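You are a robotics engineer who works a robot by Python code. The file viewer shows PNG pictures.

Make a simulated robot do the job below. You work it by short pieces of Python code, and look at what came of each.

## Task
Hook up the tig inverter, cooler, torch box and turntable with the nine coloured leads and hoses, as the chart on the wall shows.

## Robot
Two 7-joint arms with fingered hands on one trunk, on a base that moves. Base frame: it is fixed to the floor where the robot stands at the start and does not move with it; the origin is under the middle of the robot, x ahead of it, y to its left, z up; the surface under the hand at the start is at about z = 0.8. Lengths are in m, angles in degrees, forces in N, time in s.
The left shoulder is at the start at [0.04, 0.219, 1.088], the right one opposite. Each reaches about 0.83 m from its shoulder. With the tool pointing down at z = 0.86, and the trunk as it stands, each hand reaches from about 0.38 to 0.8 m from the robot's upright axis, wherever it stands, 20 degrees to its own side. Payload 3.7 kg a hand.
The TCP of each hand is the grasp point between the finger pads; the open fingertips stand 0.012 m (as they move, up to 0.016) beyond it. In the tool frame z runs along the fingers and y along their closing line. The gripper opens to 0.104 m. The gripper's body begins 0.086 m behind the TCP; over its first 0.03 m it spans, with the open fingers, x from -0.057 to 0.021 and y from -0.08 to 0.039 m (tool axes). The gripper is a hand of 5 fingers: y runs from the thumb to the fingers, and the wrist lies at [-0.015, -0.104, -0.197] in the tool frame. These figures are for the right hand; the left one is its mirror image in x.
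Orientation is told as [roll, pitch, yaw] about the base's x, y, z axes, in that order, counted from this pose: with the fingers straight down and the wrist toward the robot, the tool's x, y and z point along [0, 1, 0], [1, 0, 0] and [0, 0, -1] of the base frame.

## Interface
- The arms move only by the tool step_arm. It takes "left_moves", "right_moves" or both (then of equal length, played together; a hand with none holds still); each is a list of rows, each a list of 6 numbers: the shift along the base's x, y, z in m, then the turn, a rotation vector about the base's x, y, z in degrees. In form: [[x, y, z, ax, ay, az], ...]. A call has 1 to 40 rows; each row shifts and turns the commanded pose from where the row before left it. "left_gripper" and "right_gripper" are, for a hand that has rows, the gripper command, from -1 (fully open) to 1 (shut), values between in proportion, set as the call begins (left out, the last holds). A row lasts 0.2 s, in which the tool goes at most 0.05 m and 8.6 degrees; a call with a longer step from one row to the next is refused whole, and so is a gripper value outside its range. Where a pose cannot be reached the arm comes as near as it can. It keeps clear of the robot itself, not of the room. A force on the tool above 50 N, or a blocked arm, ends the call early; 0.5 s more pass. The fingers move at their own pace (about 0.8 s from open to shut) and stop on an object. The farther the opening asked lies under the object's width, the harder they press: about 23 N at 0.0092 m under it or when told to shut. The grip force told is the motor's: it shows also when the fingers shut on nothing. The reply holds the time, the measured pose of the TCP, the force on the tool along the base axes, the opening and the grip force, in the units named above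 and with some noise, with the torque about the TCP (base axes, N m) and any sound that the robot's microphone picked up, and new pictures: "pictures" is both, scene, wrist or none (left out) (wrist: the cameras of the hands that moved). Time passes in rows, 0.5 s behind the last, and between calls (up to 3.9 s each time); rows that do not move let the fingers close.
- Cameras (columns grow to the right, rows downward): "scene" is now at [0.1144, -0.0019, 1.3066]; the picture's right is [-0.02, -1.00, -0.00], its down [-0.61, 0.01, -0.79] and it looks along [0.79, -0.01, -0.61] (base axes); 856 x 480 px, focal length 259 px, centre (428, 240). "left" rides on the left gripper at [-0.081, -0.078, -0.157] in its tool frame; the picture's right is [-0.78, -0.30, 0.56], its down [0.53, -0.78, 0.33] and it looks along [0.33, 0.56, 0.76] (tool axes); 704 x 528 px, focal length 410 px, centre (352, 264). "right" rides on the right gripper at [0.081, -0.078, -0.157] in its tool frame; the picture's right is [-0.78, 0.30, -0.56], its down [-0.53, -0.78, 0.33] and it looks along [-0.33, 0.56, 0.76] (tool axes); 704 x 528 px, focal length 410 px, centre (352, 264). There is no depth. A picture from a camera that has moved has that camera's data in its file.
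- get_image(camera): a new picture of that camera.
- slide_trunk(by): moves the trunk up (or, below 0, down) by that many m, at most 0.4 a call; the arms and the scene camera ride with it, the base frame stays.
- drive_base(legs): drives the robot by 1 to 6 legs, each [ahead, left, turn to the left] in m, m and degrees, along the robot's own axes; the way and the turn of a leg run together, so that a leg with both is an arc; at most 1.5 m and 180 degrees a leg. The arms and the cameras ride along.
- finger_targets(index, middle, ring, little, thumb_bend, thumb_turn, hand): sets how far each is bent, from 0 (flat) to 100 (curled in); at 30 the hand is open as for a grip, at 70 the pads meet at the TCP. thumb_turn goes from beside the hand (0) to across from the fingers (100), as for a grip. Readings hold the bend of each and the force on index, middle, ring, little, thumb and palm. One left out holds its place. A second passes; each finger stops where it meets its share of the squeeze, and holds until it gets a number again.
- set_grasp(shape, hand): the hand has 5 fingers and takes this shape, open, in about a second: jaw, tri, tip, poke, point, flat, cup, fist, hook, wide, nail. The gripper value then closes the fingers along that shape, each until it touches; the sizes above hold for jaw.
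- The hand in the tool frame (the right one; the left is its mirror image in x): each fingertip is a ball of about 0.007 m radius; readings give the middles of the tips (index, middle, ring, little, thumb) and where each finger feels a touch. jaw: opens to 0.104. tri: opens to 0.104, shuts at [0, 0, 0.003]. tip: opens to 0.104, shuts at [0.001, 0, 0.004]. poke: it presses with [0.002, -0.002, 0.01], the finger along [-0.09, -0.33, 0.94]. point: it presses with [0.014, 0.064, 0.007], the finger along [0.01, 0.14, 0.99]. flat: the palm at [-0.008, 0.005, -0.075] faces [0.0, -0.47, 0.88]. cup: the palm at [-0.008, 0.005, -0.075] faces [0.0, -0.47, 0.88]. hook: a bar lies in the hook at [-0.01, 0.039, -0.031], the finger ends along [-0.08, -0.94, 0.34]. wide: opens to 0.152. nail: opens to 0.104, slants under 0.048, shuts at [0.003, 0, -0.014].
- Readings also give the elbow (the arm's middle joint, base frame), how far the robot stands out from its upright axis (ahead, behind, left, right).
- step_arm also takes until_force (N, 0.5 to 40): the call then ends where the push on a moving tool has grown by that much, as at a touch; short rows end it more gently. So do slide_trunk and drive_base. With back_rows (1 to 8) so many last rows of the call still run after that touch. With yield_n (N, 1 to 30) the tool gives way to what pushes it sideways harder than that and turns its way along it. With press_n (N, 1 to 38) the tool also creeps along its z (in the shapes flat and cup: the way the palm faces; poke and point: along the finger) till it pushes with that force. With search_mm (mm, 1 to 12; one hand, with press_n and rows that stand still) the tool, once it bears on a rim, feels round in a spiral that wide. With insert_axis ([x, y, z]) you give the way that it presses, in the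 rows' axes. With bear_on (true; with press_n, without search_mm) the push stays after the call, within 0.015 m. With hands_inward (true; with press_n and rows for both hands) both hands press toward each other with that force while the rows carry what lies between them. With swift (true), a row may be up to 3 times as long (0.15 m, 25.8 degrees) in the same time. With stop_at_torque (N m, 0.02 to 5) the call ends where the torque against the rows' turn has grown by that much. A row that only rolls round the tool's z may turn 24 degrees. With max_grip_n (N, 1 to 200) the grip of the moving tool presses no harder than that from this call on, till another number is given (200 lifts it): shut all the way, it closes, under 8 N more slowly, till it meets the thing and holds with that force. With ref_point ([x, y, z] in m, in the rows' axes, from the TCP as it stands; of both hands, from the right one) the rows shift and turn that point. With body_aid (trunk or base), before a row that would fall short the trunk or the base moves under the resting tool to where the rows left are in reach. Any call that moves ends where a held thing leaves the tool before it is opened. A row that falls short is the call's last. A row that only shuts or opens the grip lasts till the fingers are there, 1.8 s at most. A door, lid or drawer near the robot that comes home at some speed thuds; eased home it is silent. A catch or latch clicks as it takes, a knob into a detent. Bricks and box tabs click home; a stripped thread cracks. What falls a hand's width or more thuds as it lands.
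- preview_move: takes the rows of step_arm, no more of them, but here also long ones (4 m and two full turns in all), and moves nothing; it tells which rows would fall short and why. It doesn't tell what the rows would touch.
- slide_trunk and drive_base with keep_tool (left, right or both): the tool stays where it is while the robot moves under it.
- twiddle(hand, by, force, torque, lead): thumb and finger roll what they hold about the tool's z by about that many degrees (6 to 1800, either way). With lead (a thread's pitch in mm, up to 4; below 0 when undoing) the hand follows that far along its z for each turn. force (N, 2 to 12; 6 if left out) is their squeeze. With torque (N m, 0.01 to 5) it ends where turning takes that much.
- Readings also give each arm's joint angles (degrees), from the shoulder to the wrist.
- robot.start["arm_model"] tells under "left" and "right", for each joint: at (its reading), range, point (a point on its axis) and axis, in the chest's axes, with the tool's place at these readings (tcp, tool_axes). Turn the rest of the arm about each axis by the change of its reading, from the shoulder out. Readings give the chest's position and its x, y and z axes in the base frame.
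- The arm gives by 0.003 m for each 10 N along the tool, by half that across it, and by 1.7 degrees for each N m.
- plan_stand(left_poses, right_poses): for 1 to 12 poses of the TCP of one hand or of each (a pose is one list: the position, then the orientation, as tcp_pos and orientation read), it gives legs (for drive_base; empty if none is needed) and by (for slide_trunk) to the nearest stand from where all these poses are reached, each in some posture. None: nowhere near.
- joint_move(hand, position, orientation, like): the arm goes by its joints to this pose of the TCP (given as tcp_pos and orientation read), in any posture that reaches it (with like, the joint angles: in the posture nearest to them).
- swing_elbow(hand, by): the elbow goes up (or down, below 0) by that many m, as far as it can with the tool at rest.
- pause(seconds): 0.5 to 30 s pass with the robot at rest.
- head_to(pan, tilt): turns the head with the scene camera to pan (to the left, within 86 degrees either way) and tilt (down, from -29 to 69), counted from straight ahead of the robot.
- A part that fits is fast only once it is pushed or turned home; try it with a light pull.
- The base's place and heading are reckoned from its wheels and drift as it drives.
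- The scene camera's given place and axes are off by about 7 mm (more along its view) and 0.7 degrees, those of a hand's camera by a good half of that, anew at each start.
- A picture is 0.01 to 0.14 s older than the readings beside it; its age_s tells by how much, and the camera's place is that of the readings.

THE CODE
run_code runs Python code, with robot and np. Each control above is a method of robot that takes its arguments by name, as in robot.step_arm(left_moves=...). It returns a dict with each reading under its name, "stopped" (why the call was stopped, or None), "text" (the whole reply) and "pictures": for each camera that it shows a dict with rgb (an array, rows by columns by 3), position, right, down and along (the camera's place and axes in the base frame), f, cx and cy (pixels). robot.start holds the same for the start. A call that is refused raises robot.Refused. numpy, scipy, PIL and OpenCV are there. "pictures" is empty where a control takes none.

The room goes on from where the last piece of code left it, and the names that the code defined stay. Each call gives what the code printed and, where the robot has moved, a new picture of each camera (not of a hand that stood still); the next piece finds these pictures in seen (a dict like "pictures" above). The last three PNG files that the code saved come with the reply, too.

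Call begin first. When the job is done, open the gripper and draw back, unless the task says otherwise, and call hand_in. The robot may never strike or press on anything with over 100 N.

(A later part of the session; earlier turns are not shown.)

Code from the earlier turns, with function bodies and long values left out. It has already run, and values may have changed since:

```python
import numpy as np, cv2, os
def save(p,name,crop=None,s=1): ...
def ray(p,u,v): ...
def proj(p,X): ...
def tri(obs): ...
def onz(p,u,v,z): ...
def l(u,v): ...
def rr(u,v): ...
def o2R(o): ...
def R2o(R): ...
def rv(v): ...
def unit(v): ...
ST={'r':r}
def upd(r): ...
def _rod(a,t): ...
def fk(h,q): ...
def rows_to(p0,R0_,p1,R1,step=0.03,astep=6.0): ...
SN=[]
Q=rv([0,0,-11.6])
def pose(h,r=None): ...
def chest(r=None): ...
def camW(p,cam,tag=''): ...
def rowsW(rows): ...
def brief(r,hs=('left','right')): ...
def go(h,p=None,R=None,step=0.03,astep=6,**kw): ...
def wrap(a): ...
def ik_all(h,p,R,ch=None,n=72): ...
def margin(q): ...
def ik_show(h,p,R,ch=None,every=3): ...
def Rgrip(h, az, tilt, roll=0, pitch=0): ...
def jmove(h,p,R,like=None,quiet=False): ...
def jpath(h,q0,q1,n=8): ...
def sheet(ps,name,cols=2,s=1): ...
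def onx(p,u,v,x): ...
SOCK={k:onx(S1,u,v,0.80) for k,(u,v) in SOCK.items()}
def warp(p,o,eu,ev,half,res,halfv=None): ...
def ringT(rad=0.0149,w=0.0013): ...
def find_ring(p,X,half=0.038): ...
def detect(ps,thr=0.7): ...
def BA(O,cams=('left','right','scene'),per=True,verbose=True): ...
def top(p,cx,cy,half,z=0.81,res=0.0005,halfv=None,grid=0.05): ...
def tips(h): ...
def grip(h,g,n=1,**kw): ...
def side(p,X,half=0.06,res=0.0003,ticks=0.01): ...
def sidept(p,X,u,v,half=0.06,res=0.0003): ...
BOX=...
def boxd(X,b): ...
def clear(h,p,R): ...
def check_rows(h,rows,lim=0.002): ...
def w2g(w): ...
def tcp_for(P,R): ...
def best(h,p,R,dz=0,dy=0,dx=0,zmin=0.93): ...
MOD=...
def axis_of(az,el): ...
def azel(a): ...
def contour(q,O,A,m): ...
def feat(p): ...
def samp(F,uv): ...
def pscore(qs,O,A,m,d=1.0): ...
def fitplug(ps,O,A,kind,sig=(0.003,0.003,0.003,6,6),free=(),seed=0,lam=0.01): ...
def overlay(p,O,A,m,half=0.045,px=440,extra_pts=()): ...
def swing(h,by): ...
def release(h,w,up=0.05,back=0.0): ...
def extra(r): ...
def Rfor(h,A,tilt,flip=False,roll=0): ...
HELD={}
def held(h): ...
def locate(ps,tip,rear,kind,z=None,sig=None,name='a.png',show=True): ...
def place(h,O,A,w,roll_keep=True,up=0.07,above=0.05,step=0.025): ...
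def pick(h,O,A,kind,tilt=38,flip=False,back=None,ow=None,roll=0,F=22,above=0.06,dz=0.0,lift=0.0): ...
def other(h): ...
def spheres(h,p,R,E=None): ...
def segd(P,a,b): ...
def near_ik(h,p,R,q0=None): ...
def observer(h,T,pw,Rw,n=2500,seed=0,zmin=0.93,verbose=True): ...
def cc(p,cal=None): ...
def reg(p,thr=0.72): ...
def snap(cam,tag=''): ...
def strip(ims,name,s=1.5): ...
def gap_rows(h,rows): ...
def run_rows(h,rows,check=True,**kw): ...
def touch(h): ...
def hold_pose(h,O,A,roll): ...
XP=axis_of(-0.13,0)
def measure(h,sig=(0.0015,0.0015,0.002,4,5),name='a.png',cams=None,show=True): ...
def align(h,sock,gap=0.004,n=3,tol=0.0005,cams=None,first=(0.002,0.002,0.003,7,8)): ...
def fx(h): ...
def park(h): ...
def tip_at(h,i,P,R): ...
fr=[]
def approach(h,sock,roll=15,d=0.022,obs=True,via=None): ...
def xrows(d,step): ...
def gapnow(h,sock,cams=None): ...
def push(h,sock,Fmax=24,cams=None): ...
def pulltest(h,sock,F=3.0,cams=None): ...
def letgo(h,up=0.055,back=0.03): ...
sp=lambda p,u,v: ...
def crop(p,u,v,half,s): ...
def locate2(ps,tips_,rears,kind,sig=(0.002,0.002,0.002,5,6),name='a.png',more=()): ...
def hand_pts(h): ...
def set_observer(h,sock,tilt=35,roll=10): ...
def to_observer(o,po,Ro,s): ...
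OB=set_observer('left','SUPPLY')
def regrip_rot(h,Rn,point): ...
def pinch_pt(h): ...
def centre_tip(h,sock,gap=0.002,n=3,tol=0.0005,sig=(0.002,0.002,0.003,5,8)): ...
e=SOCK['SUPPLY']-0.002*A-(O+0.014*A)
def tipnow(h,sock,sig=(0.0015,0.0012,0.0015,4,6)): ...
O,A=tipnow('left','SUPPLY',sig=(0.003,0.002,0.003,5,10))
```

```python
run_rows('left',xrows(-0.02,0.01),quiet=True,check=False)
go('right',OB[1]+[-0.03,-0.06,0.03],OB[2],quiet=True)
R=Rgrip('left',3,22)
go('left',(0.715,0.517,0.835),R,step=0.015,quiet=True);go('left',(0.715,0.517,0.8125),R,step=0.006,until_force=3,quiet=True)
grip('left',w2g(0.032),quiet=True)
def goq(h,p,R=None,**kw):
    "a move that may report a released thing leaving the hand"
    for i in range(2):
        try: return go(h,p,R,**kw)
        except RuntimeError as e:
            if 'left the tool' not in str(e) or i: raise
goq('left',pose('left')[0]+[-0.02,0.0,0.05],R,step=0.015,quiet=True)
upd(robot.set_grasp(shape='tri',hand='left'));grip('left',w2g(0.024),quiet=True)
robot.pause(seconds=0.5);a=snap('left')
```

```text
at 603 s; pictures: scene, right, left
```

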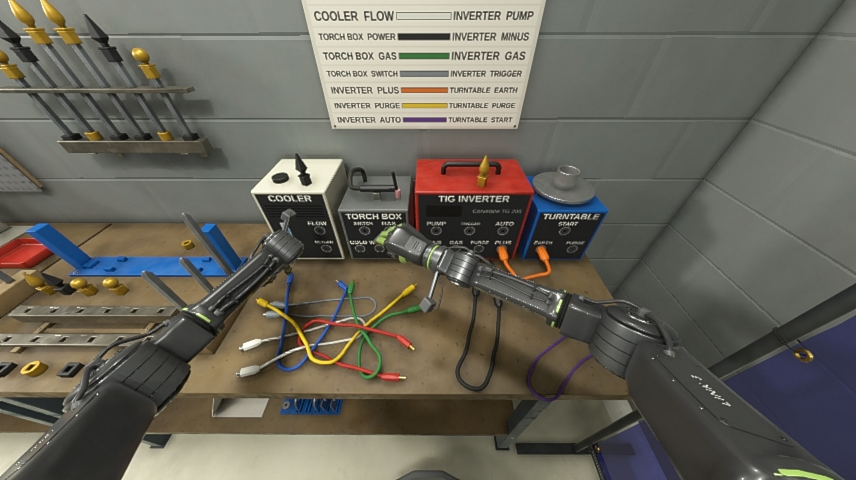

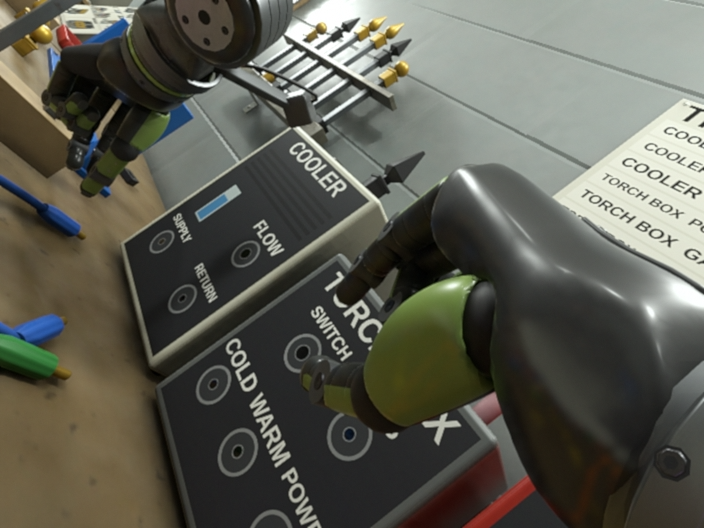

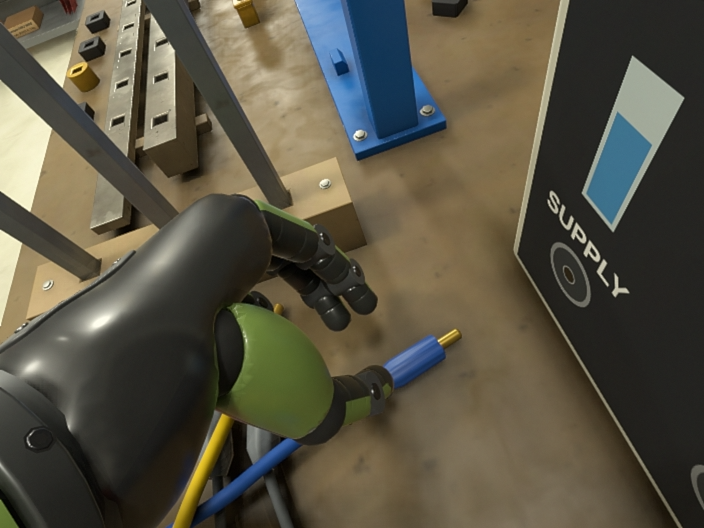

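```python
def pick3(h,O,A,kind,tilt=30,roll=-6,back=0.0205,ow=None,press=9,above=0.04,flip=False,F=30):
    m=MOD[kind];ow=ow or 2*m['rb']+0.006;G=np.asarray(O)-back*np.asarray(A);R=Rfor(h,A,tilt,flip,roll);T=tcp_for(G,R)
    go(h,T+[0,0,above],R,g=w2g(ow),quiet=True)
    go(h,T+[0,0,0.014],R,step=0.02,quiet=True)
    for i in range(2):
        upd(robot.pause(seconds=0.5));f=np.array(ST['r'][h+'_fingertips']);ym=((f[0,1]+f[1,1])/2+f[4,1])/2
        e=T+[0,0,0.014]-R[:,1]*ym-pose(h)[0];e[2]=0
        if np.linalg.norm(e)<0.0012:break
        run_rows(h,[list(e)+[0,0,0]],check=False,quiet=True)
    n=int((pose(h)[0][2]-T[2]+0.004)/0.003)+1
    r=run_rows(h,[[0,0,-(pose(h)[0][2]-T[2]+0.004)/n,0,0,0]]*n,until_force=press-2,check=False,quiet=True)
    print('   down: dz mm',((pose(h)[0]-T)*1000).round(1),'F',np.round(Q.T@r[h+'_ft_force'],1))
    r=run_rows(h,[[0]*6]*4,press_n=press,insert_axis=[0,0,-1],check=False,quiet=True) if pose(h)[0][2]>T[2]-0.001 else r
    r=grip(h,1.0,n=5,max_grip_n=F,quiet=True);print('   shut: dz mm',((pose(h)[0]-T)*1000).round(1),'F',np.round(Q.T@r[h+'_ft_force'],1));touch(h)
    p,Rm=pose(h);HELD[h]=dict(O=Rm.T@(np.asarray(O)-p),A=Rm.T@np.asarray(A),kind=kind)
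    run_rows(h,[[0,0,0.002,0,0,0]]*4+[[0]*6]*2,check=False,quiet=True);touch(h)
    run_rows(h,[[0,0,0.01,0,0,0]]*3,quiet=True);touch(h)
    if ST['r'][h+'_opening']<0.004: raise RuntimeError('lost it')
T=onz(cc(a),459,333,0.808);B=onz(cc(a),392,374,0.808);A_=unit(T-B)
Ob,Ab,m,s=fitplug([a],T-0.014*A_,A_,'hose',sig=(0.002,0.002,0.0003,5,1));print(Ob,azel(Ab),s);save(overlay(a,Ob,Ab,m),'b.png')
pick3('left',Ob,axis_of(azel(Ab)[0],0),'hose',tilt=31)
approach('left','SUPPLY',roll=10,obs=False,d=0.014);go('right',OB[1],OB[2],quiet=True)
tipnow('left','SUPPLY',sig=(0.002,0.002,0.003,7,10));touch('left')
```

```text
[0.7324 0.5225 0.808 ] (np.float64(14.586186981190236), np.float64(-0.0296572583190224)) 0.665
   down: dz mm [-0.   1.   4.3] F [1.5 0.2 2.1]
   shut: dz mm [0.2 0.4 4.8] F [2.4 2.8 9.9]
   t=612 open 11.9 I(10N)[-8, 7, 5] M(17N)[11, 10, 7] T(19N)[1, -6, 3]
   t=613 open 9.1 I(6N)[-8, 6, 5] M(9N)[8, 8, 4] T(15N)[1, -7, 4]
   t=614 open 9.4 I(6N)[-8, 6, 5] M(9N)[8, 8, 3] T(15N)[0, -7, 2]
   clearance when home [(np.float64(0.0121), 'cam', 'cooler'), (np.float64(0.0236), 'index', 'cooler')]
left pos [0.7498 0.521  0.8692] ori [-31.7  10.2  89.8] F [-0.5 -0.4 -0.2] T [-0.03  0.    0.  ] open 0.0095 gf 16.0 elb [0.34 0.47 1.06] q [50, 33, -40, 56, 15, -69, 118]
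   t=616 open 9.5 I(7N)[-8, 4, 5] M(9N)[8, 8, 3] T(15N)[1, -6, 3]
   sock-tip mm [14.8 -3.5 -0.1] [-0.3 -4.5] 0.569
   t=618 open 9.4 I(6N)[-6, 6, 5] M(9N)[8, 8, 3] T(14N)[1, -7, 3]
at 618 s; pictures: scene, right, left, b.png, a.png
```

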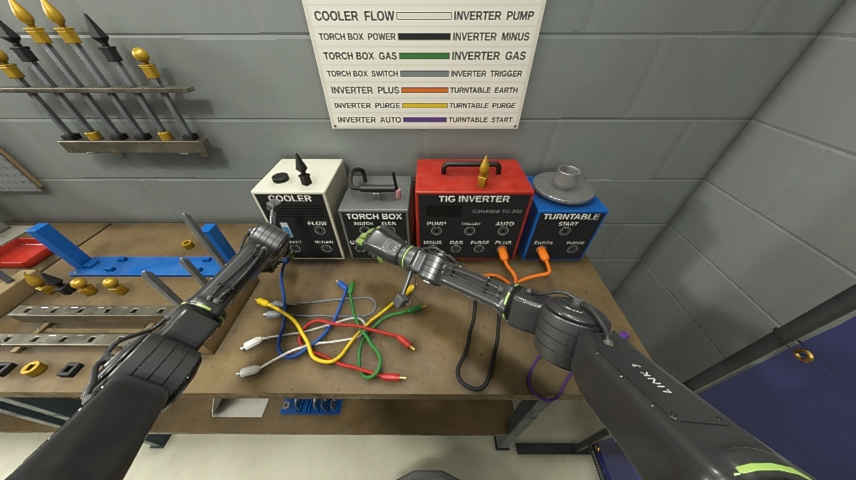

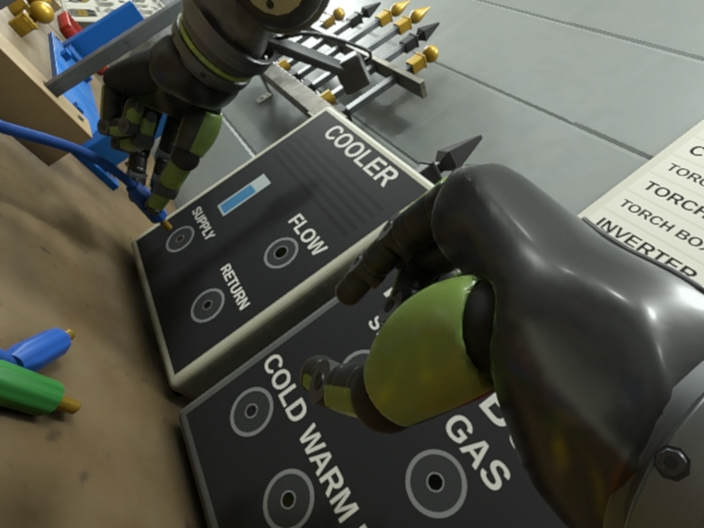

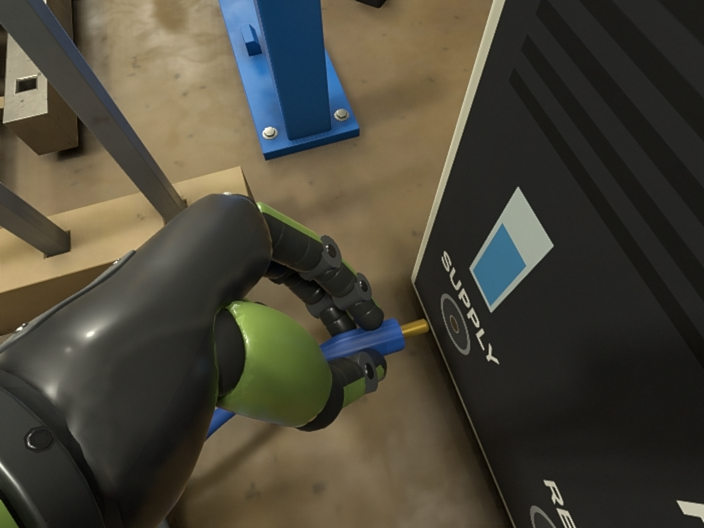

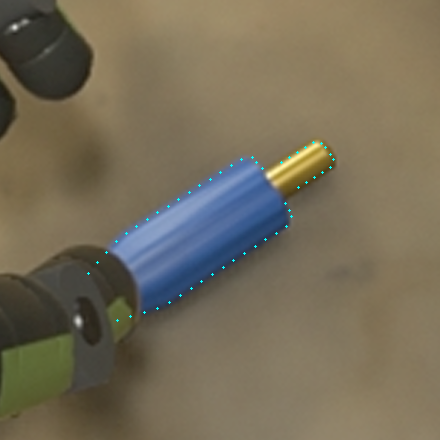

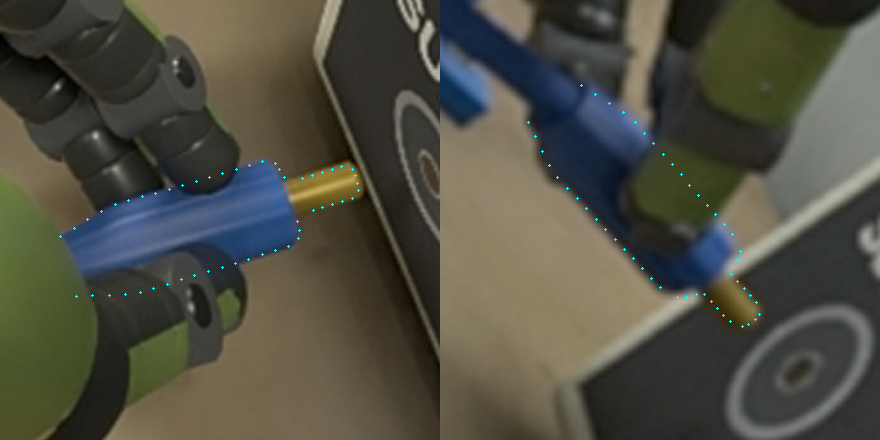

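```python
align('left','SUPPLY',n=3,first=(0.001,0.001,0.0015,3,4),tol=0.0006);touch('left')
ok=push('left','SUPPLY',Fmax=20)
if ok: pulltest('left','SUPPLY',F=2.5)
```

```text
tip err mm [10.7 -4.   1.6] az,el [ 0.6 -7. ] score 0.57
   tip err mm [0.3 1.4 0.8] az,el [-1.  -0.6] score 0.557
   tip err mm [-0.1 -0.6  0.3] az,el [ 0.4 -0.3] score 0.558
   tip err mm [-0.2 -0.4  0.2] az,el [ 0.2 -0.2] score 0.566
   t=622 open 9.0 I(6N)[-8, 5, 5] M(10N)[7, 8, 3] T(14N)[0, -7, 3]
   t=624 open 7.8 I(10N)[-7, 5, 5] M(18N)[4, 8, 2] T(22N)[0, -7, 3]
   face gap mm [ 9.2 -0.3 -1.3] [-2.6  3.2] score 0.466
left pos [0.7844 0.5172 0.8724] ori [-39.1  10.2  88.5] F [-8.3 -1.8  4. ] T [-0.06  0.08  0.01] open 0.0074 gf 23.2 elb [0.35 0.45 1.07] q [53, 28, -40, 46, 10, -58, 121]
STOPPED: stopped in row 19 (left hand): the force on the tool changed by as much as was asked; the commanded pose now lies on the row's line, as far along as the tool got
  >> heard: snap
   t=628 open 7.4 M(11N)[11, 8, 6] T(18N)[5, -6, 6]
   face gap mm [ -9.1  -2.9 -13. ] [-2.9  3.5] score 0.222
   snap True
   pull [4.1 0.2 2.7]
   face gap mm [ -3.8  -1.8 -16.2] [-11.5   8.5] score 0.303
at 632 s; pictures: scene, left, a.png
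```

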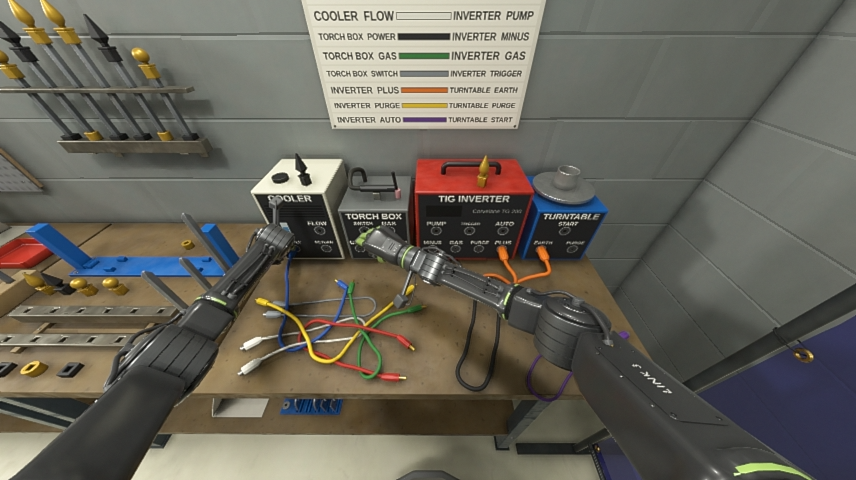

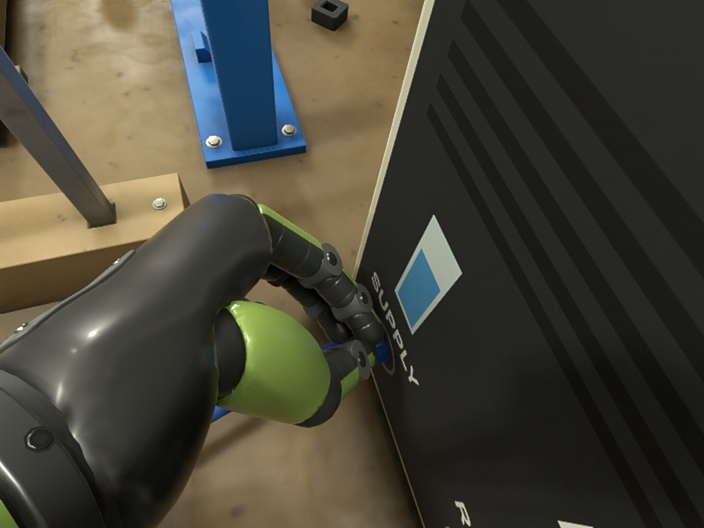

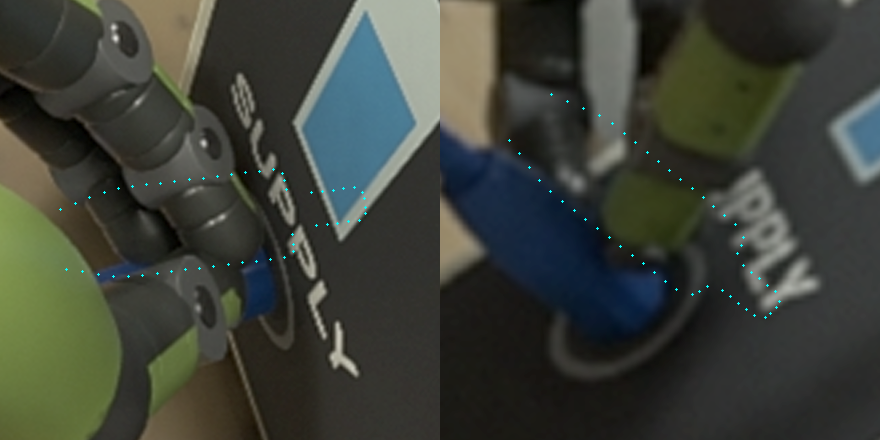

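```python
def letgo(h,up=0.055,back=0.03):
    w=2*MOD[HELD[h]['kind']]['rb']+0.012
    grip(h,w2g(w),n=3,quiet=True);p,R=pose(h);goq(h,p+[-back,0,up],R,step=0.012,quiet=True)
def seated(ps,sock,kind,name='b.png'):
    O,A,m,s=fitplug(ps,SOCK[sock],XP,kind,sig=(0.003,0.0005,0.0005,2,2),lam=0.004);print('   %s seated: gap mm'%sock,((SOCK[sock]-O)*1000).round(1),np.round(azel(A),1),s)
    if name: sheet([overlay(p,SOCK[sock],XP,m,half=0.04) for p in ps],name,len(ps))
letgo('left');go('left',(0.72,0.55,0.93),Rgrip('left',-10,35),quiet=True)
robot.pause(seconds=0.5);seated([snap('left'),snap('right')],'SUPPLY','hose')
park('right');go('left',(0.64,0.45,1.02),Rgrip('left',-50,20),quiet=True);go('left',(0.52,0.28,0.96),Rgrip('left',-105,15))
robot.pause(seconds=0.5);a=snap('left');S=snap('scene')
```

```text
SUPPLY seated: gap mm [ 2.  -0.8  0.5] [ 3.9 -0.1] 0.516
left pos [0.5205 0.2812 0.9618] ori [-14.9  -0.3 -15.2] F [-0.9 -0.4  0.1] T [-0.02  0.02  0.  ] open 0.0284 gf 0.1 elb [0.23 0.58 1.11] q [40, 62, -46, 122, 59, -61, 42]
at 648 s; pictures: scene, right, left, b.png
```

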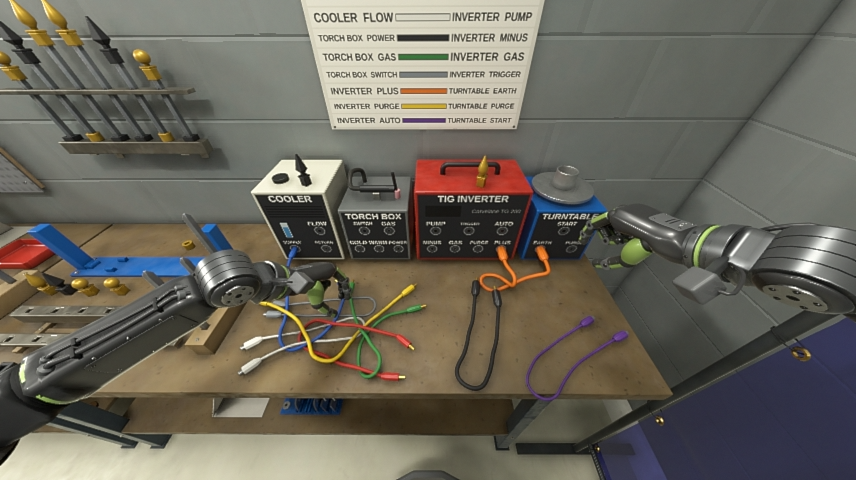

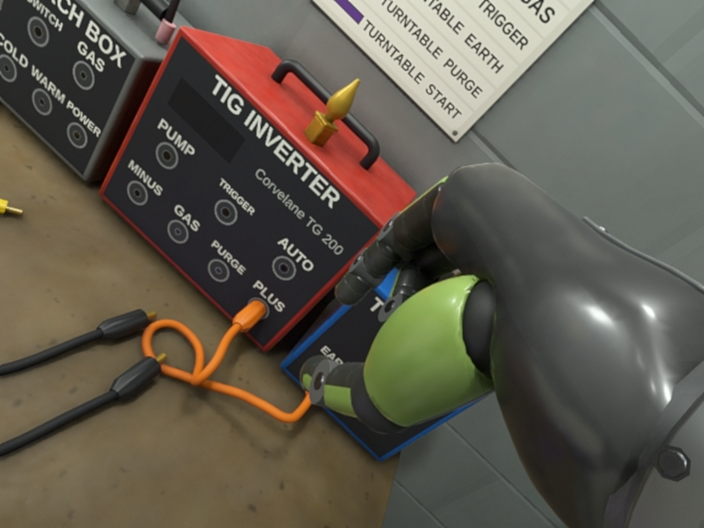

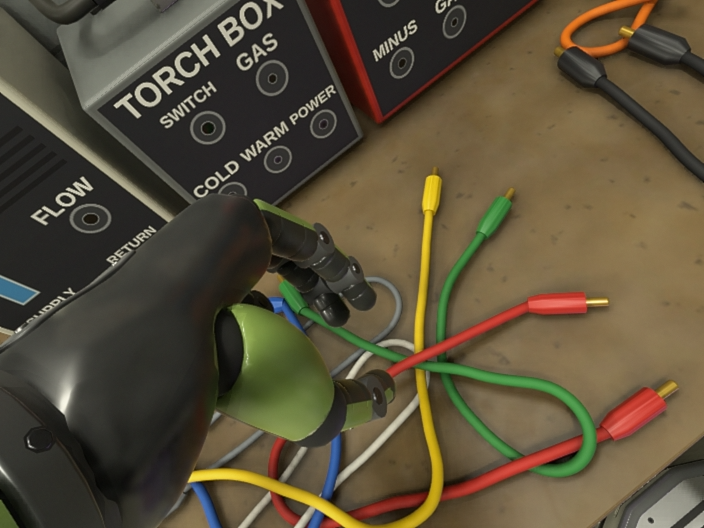

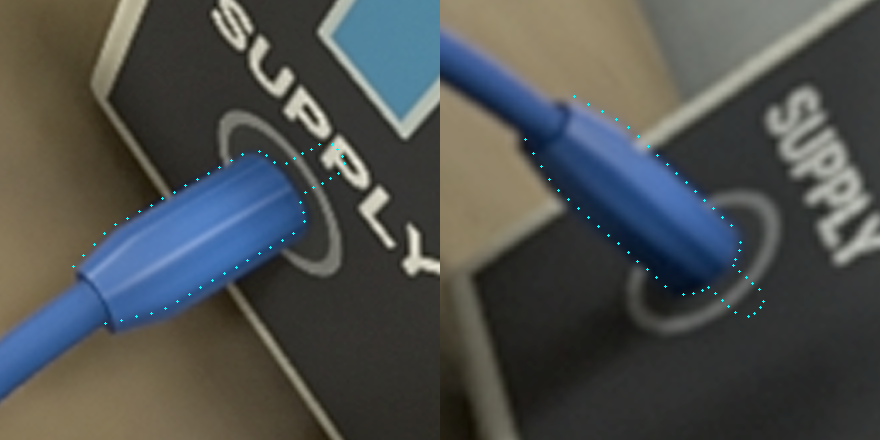

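```python
_contour=contour
def contour(q,O,A,m):
    uv,N,W=_contour(q,O,A,m)
    if m.get('nopin') is not None and np.all(m['nopin']):
        keep=np.r_[np.arange(32),np.arange(42,48)];return uv[:,keep],N[:,keep],W[keep]
    return uv,N,W
for k in list(MOD):MOD[k+'_in']=dict(MOD[k],nopin=1)
def seated(ps,sock,kind,name='b.png'):
    O,A,m,s=fitplug(ps,SOCK[sock],XP,kind+'_in',sig=(0.002,0.0005,0.0005,3,3),lam=0.004);print('   %s seated: gap mm'%sock,((SOCK[sock]-O)*1000).round(1),np.round(azel(A),1),s)
    if name: sheet([overlay(p,O,A,m,half=0.04) for p in ps],name,len(ps))
seated([SN[a['id']-2],SN[a['id']-1]],'SUPPLY','hose',None)
Or,Ar=locate([a],(608,302),(528,305),'hose')
pick3('left',Or,axis_of(azel(Ar)[0],0),'hose',tilt=31)
fr=[]
for p,az in [((0.56,0.17,0.93),-100),((0.65,0.27,0.95),-60),((0.70,0.38,0.91),-20)]:
    go('left',p,Rgrip('left',az,31),step=0.025,astep=5,quiet=True);touch('left');fr.append(snap('scene')['rgb'][190:430,180:520])
strip(fr,'a.png',2)
```

```text
SUPPLY seated: gap mm [ 0.1  0.3 -0.2] [1.4 1.8] 0.661
plug [0.5018 0.1357 0.808 ] [-129.2    0.1] score 0.745
   down: dz mm [2.1 0.6 3.6] F [0.7 0.7 2.1]
   shut: dz mm [ 3.2 -0.4  4.3] F [ 1.9 -2.  10. ]
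   t=658 open 7.2 I(12N)[-7, 7, 6] M(17N)[12, 12, 7] T(22N)[1, -5, 4]
   t=660 open 5.4 I(9N)[-7, 6, 7] M(9N)[9, 9, 3] T(16N)[1, -5, 4]
Traceback (most recent call last):
  File "code89", line 14, in <module>
    pick3('left',Or,axis_of(azel(Ar)[0],0),'hose',tilt=31)
    ~~~~~^^^^^^^^^^^^^^^^^^^^^^^^^^^^^^^^^^^^^^^^^^^^^^^^^
  File "code86", line 18, in pick3
    run_rows(h,[[0,0,0.01,0,0,0]]*3,quiet=True);touch(h)
    ~~~~~~~~^^^^^^^^^^^^^^^^^^^^^^^^^^^^^^^^^^^
  File "code45", line 12, in run_rows
    return _run_rows(h,rows,check=check,**kw)
  File "code10", line 34, in run_rows
    if r.get('stopped') and 'until_force' not in kw and 'press_n' not in kw and 'stop_at_torque' not in kw: raise RuntimeError(r['stopped'])
                                                                                                            ^^^^^^^^^^^^^^^^^^^^^^^^^^^^^^^^
RuntimeError: stopped in row 3 (left hand): the held thing left the tool; the commanded pose is now the measured one
at 662 s; pictures: scene, left, a.png
```

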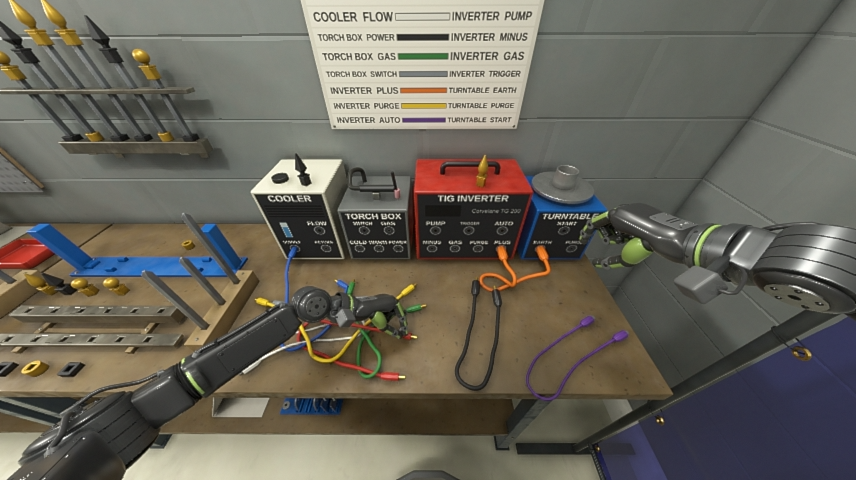

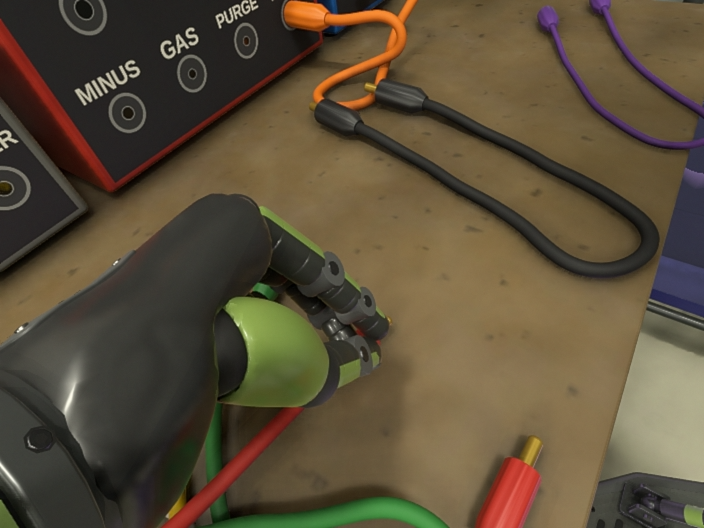

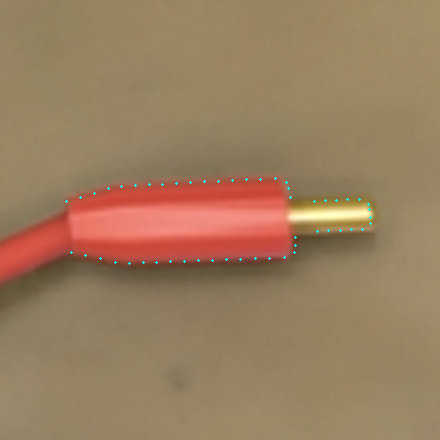

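```python
grip('left',w2g(0.026),quiet=True)
go('left',pose('left')[0]+[0.01,0.05,0.06],Rgrip('left',-115,20),quiet=True)
robot.pause(seconds=0.5);a=snap('left');save(top(a,0.52,0.15,0.07,z=0.808,res=0.00025,grid=0.02),'b.png')
```

```text
at 665 s; pictures: scene, left, b.png
```

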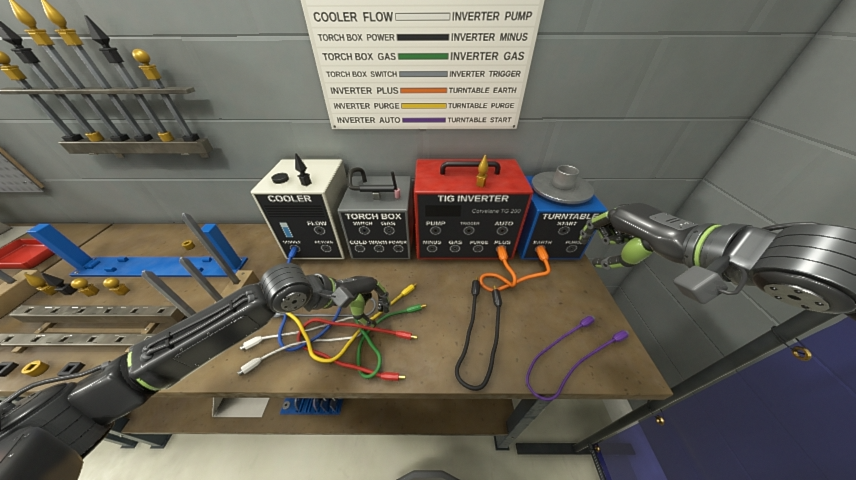

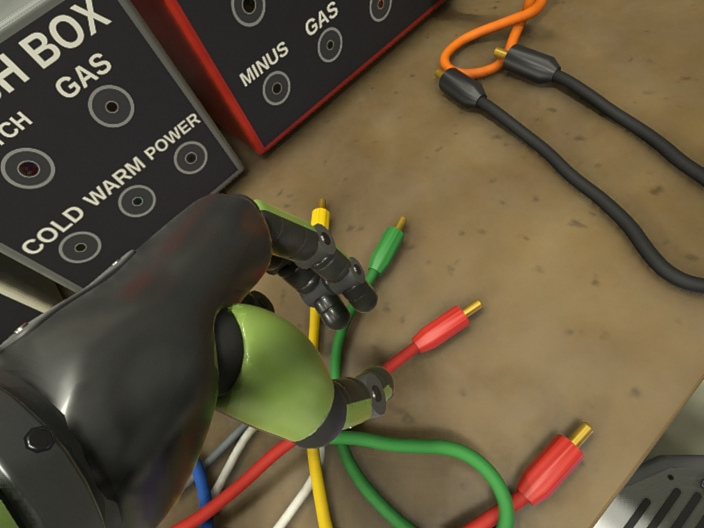

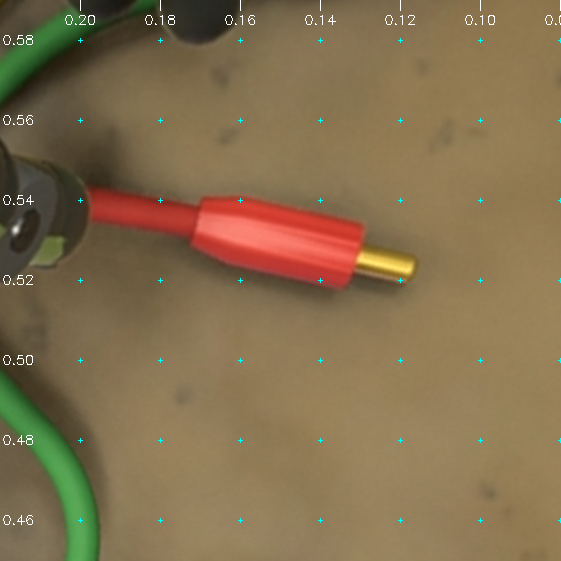

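```python
def pick3(h,O,A,kind,tilt=22,roll=-5,back=0.0205,ow=None,press=14,above=0.04,flip=False,F=30,lift=0.03):
    m=MOD[kind];ow=ow or 2*m['rb']+0.007;G=np.asarray(O)-back*np.asarray(A);R=Rfor(h,A,tilt,flip,roll);T=tcp_for(G,R)
    go(h,T+[0,0,above],R,g=w2g(ow),quiet=True)
    go(h,T+[0,0,0.014],R,step=0.02,quiet=True)
    for i in range(2):
        upd(robot.pause(seconds=0.5));f=np.array(ST['r'][h+'_fingertips']);ym=((f[0,1]+f[1,1])/2+f[4,1])/2
        e=T+[0,0,0.014]-R[:,1]*ym-pose(h)[0];e[2]=0
        if np.linalg.norm(e)<0.0012:break
        run_rows(h,[list(e)+[0,0,0]],check=False,quiet=True)
    d=pose(h)[0][2]-T[2]+0.001;n=int(d/0.003)+1
    r=run_rows(h,[[0,0,-d/n,0,0,0]]*n,until_force=3,check=False,quiet=True)
    dz=lambda:((pose(h)[0]-T)*1000).round(1)
    print('   touch',dz(),bool(r['stopped']))
    r=grip(h,1.0,n=4,max_grip_n=4,quiet=True);touch(h)
    if press and pose(h)[0][2]>T[2]+0.0005:
        r=run_rows(h,[[0,0,-0.001,0,0,0]]*12,until_force=press,check=False,quiet=True)
        print('   pressed',dz(),'F',np.round(Q.T@r[h+'_ft_force'],1))
    r=grip(h,1.0,n=4,max_grip_n=F,quiet=True);print('   shut',dz(),'F',np.round(Q.T@r[h+'_ft_force'],1));touch(h)
    p,Rm=pose(h);HELD[h]=dict(O=Rm.T@(np.asarray(O)-p),A=Rm.T@np.asarray(A),kind=kind)
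    run_rows(h,[[0,0,0.003,0,0,0]]*4+[[0]*6]*2,check=False,quiet=True);touch(h)
    if lift: run_rows(h,[[0,0,lift/3,0,0,0]]*3,quiet=True);touch(h)
    if ST['r'][h+'_opening']<0.004: raise RuntimeError('lost it')
Or,Ar=locate([a],(481,304),(415,346),'hose')
pick3('left',Or,axis_of(azel(Ar)[0],0),'hose',tilt=23)
fr=[]
for p,az in [((0.57,0.18,0.93),-80),((0.65,0.28,0.94),-50),((0.70,0.39,0.90),-15)]:
    go('left',p,Rgrip('left',az,25),step=0.03,astep=6,quiet=True);touch('left');fr.append(snap('scene')['rgb'][190:430,180:520])
strip(fr,'a.png',2)
```

```text
plug [0.5259 0.1318 0.808 ] [-102.8    0.1] score 0.756
   touch [ 2.  -1.4  3.6] True
   t=672 open 8.5 I(2N)[-7, 7, 7] M(4N)[9, 9, 5] T(5N)[0, -8, 4]
   pressed [ 1.4 -1.2  5.1] F [-0.8 -0.3  3.7]
   shut [ 0.9 -1.6  4.7] F [-0.4 -0.3  4.1]
   t=676 open 6.7 I(12N)[-7, 8, 7] M(12N)[10, 8, 4] T(23N)[-1, -7, 4]
Traceback (most recent call last):
  File "code91", line 25, in <module>
    pick3('left',Or,axis_of(azel(Ar)[0],0),'hose',tilt=23)
    ~~~~~^^^^^^^^^^^^^^^^^^^^^^^^^^^^^^^^^^^^^^^^^^^^^^^^^
  File "code91", line 21, in pick3
    run_rows(h,[[0,0,0.003,0,0,0]]*4+[[0]*6]*2,check=False,quiet=True);touch(h)
    ~~~~~~~~^^^^^^^^^^^^^^^^^^^^^^^^^^^^^^^^^^^^^^^^^^^^^^^^^^^^^^^^^^
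  File "code45", line 12, in run_rows
    return _run_rows(h,rows,check=check,**kw)
  File "code10", line 34, in run_rows
    if r.get('stopped') and 'until_force' not in kw and 'press_n' not in kw and 'stop_at_torque' not in kw: raise RuntimeError(r['stopped'])
                                                                                                            ^^^^^^^^^^^^^^^^^^^^^^^^^^^^^^^^
RuntimeError: stopped in row 6 (left hand): the held thing left the tool; the commanded pose is now the measured one
at 678 s; pictures: scene, left, a.png
```

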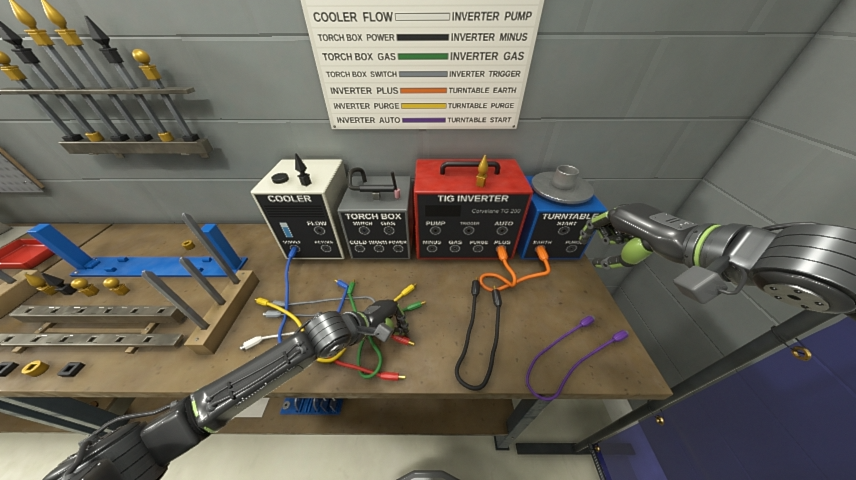

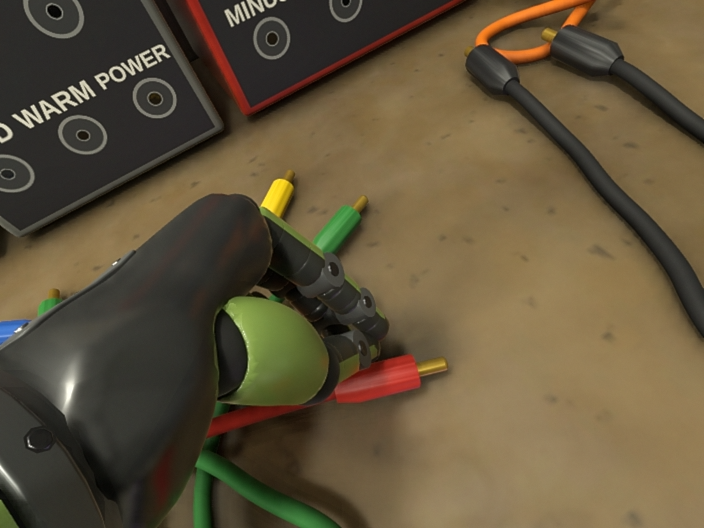

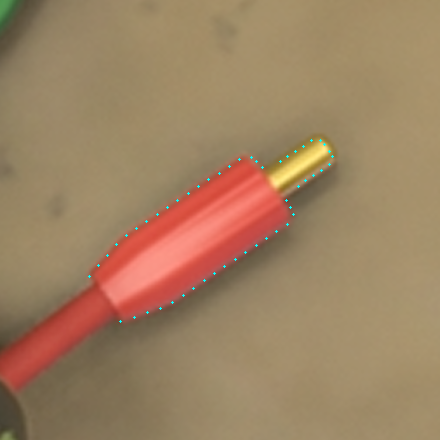

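```python
def pick3(h,O,A,kind,tilt=12,roll=None,back=0.019,ow=None,above=0.04,flip=False,F=16,lift=0.03,extra_down=0.0015):
    m=MOD[kind];ow=ow or 2*m['rb']+0.007;G=np.asarray(O)-back*np.asarray(A);t=np.radians(abs(tilt))
    if roll is None: roll=-np.degrees(np.arcsin((9*np.sin(t)+1.3*np.cos(t))/(2*(m['rb']*1000+4))))*(1 if kind=='hose' else 0.75)
    R=Rfor(h,A,tilt,flip,roll);T=tcp_for(G,R)
    go(h,T+[0,0,above],R,g=w2g(ow),quiet=True)
    go(h,T+[0,0,0.014],R,step=0.02,quiet=True)
    for i in range(2):
        upd(robot.pause(seconds=0.5));f=np.array(ST['r'][h+'_fingertips']);ym=((f[0,1]+f[1,1])/2+f[4,1])/2
        e=T+[0,0,0.014]-R[:,1]*ym-pose(h)[0];e[2]=0
        if np.linalg.norm(e)<0.0012:break
        run_rows(h,[list(e)+[0,0,0]],check=False,quiet=True)
    d=pose(h)[0][2]-T[2];n=int(d/0.003)+1
    r=run_rows(h,[[0,0,-d/n,0,0,0]]*n,until_force=3,check=False,quiet=True)
    dz=lambda:((pose(h)[0]-T)*1000).round(1)
    print('   roll %.0f'%roll,'down',dz(),'touched',bool(r['stopped']))
    if r['stopped'] and extra_down: r=run_rows(h,[[0,0,-extra_down,0,0,0]],check=False,quiet=True)
    r=grip(h,1.0,n=5,max_grip_n=F,quiet=True);print('   shut',dz(),'F',np.round(Q.T@r[h+'_ft_force'],1));touch(h)
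    p,Rm=pose(h);HELD[h]=dict(O=Rm.T@(np.asarray(O)-p),A=Rm.T@np.asarray(A),kind=kind)
    run_rows(h,[[0,0,0.003,0,0,0]]*3+[[0]*6]*2,check=False,quiet=True);touch(h)
    if lift: run_rows(h,[[0,0,lift/3,0,0,0]]*3,quiet=True);touch(h)
    if ST['r'][h+'_opening']<0.004: raise RuntimeError('lost it')
grip('left',w2g(0.026),quiet=True)
go('left',pose('left')[0]+[0.02,0.04,0.05],Rgrip('left',-110,15),quiet=True)
robot.pause(seconds=0.5);a=snap('left')
```

```text
at 681 s; pictures: scene, left
```

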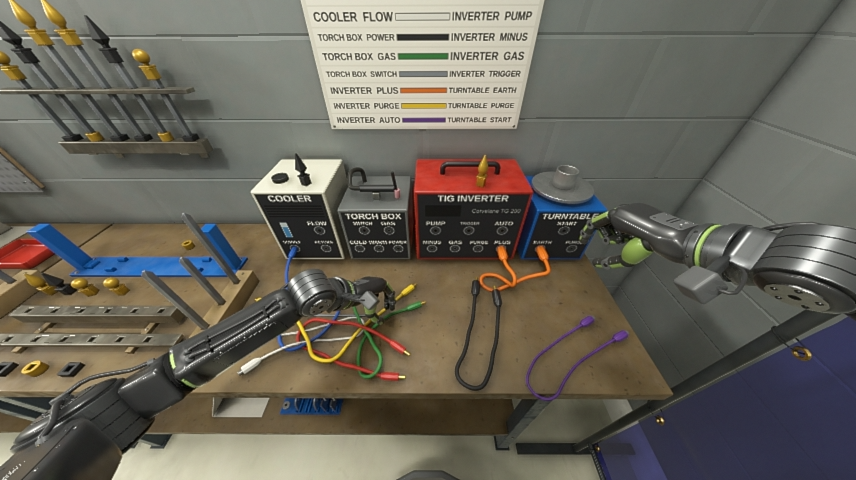

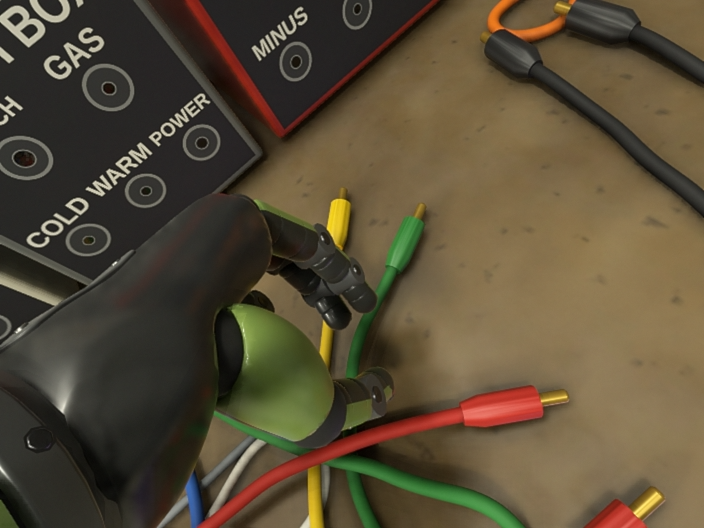

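```python
import inspect
names=['pose','chest','upd','brief','go','goq','run_rows','jmove','swing','grip','w2g','Rgrip','Rfor','tcp_for','tip_at','axis_of','azel','clear','near_ik','best','ik_show','park','snap','cc','proj','onz','onx','tri','top','side','crop','save','sheet','strip','fitplug','overlay','locate','locate2','pick','pick3','held','place','release','touch','tips','hold_pose','observer','set_observer','to_observer','approach','measure','tipnow','align','centre_tip','regrip_rot','pinch_pt','xrows','gapnow','push','pulltest','fx','letgo','seated']
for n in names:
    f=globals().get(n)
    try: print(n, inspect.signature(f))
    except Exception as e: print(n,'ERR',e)
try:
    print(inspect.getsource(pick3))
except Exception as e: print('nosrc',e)
print(MOD); print(BOX.keys()); print(SOCK)
brief()
```

```text
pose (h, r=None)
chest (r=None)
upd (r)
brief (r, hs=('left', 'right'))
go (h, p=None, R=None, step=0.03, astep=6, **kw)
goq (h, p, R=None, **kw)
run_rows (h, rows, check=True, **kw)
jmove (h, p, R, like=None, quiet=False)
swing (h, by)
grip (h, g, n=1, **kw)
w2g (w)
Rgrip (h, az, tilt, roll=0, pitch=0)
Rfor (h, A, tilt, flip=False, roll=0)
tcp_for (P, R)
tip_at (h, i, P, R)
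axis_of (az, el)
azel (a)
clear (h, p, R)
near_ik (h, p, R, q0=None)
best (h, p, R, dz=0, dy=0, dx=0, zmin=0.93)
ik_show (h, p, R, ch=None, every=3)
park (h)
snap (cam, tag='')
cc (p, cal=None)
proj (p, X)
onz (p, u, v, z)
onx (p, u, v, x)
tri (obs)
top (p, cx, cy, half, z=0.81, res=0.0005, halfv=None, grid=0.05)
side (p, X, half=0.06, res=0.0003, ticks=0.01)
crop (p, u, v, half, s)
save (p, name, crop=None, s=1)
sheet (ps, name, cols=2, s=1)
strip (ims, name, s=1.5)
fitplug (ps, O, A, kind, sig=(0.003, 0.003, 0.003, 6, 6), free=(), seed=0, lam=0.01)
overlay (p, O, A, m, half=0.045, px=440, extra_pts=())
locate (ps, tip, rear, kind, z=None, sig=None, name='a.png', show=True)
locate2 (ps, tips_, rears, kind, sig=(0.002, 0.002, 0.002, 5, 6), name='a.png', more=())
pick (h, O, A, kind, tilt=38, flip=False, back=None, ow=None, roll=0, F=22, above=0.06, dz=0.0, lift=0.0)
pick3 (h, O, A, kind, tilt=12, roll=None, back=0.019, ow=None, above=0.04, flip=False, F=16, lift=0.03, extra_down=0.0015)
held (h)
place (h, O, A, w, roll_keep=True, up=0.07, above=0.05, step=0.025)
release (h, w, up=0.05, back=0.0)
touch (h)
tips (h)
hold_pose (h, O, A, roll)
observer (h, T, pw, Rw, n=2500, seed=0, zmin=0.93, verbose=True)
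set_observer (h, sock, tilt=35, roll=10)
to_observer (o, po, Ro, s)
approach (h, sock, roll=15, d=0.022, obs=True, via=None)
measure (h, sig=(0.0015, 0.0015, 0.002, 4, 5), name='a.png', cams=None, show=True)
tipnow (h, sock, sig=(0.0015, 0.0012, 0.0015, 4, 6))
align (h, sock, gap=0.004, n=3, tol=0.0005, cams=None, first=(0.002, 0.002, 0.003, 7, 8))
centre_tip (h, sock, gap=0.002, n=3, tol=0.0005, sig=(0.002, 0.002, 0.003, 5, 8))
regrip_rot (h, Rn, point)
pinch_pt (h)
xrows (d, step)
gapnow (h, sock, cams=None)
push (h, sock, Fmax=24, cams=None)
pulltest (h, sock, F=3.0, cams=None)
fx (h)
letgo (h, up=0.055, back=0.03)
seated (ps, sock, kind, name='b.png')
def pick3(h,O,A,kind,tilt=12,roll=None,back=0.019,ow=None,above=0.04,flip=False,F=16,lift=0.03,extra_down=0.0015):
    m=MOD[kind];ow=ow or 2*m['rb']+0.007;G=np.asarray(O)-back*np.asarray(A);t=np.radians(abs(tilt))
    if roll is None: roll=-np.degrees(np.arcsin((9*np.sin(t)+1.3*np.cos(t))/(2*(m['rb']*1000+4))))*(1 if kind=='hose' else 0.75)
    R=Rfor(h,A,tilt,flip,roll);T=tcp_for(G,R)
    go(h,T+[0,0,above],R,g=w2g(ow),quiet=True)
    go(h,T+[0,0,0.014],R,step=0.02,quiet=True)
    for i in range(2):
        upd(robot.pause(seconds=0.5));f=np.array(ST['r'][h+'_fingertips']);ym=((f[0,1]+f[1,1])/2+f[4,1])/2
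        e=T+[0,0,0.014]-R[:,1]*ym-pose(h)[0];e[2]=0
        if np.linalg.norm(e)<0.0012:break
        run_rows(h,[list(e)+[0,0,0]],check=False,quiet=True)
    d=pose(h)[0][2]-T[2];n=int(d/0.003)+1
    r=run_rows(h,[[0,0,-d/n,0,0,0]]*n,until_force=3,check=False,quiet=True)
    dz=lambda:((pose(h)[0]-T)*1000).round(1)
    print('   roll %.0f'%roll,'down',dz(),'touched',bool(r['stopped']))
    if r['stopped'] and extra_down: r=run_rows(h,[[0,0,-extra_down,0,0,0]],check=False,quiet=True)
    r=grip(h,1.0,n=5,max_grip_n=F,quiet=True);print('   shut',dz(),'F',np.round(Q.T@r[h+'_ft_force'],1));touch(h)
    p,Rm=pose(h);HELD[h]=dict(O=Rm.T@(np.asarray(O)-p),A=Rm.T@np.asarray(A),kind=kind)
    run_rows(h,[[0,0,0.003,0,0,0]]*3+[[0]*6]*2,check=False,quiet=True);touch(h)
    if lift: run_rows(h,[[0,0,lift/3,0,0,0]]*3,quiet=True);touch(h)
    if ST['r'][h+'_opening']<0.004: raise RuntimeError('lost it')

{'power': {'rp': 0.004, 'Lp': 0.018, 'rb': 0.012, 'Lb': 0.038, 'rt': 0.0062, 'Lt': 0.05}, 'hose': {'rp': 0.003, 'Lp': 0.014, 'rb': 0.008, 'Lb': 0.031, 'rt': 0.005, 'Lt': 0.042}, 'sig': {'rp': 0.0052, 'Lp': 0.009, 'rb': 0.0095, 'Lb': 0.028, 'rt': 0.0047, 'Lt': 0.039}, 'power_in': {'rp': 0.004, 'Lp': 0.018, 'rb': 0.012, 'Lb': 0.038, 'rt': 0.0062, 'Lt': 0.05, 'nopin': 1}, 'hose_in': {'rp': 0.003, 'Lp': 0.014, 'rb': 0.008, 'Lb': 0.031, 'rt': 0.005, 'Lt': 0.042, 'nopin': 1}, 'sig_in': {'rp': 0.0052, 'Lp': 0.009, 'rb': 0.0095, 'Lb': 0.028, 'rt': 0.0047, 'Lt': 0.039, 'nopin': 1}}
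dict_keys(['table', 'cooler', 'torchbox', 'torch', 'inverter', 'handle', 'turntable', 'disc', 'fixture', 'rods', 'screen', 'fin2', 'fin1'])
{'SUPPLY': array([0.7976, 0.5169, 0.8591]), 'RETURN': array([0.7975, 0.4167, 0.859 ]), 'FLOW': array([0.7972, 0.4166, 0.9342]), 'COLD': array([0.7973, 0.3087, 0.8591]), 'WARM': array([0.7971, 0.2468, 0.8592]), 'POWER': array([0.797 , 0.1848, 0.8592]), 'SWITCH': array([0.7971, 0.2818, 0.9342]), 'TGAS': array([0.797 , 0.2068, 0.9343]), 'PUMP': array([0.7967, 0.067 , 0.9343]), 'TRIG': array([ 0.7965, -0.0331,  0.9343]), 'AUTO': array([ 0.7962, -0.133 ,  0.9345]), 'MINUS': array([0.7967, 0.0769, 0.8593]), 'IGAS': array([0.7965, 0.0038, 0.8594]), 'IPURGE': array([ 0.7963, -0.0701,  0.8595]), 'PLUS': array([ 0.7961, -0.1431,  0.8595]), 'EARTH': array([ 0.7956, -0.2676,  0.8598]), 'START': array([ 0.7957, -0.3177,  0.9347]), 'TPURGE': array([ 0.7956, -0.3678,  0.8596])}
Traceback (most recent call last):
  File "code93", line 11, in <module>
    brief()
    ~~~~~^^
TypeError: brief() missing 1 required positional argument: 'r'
at 681 s; pictures: none, as the robot has not moved
```

```python
s=snap('scene');a=snap('left')
save(top(s,0.6,0.1,0.55,z=0.805,res=0.0008,halfv=0.24),'a.png')
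save(a,'b.png',s=1.5)
save(s,'c.png',s=1.5)
brief(ST['r'])
```

```text
left pos [0.5518 0.1933 0.8754] ori [-14.8  -0.3 -20.1] F [ 0.4 -0.6  0.4] T [0.01 0.   0.02] open 0.0268 gf 0.1 elb [0.28 0.51 1.04] q [39, 42, -55, 108, 45, -58, 39]
right pos [ 0.5219 -0.1981  1.1185] ori [  0.5 -25.3  19.8] F [ 0.4 -0.2 -0.2] T [-0.   -0.04  0.01] open 0.0256 gf 0.0 elb [ 0.12 -0.45  1.26] q [31, 96, -27, 133, 63, -33, 39]
at 681 s; pictures: a.png, b.png, c.png
```

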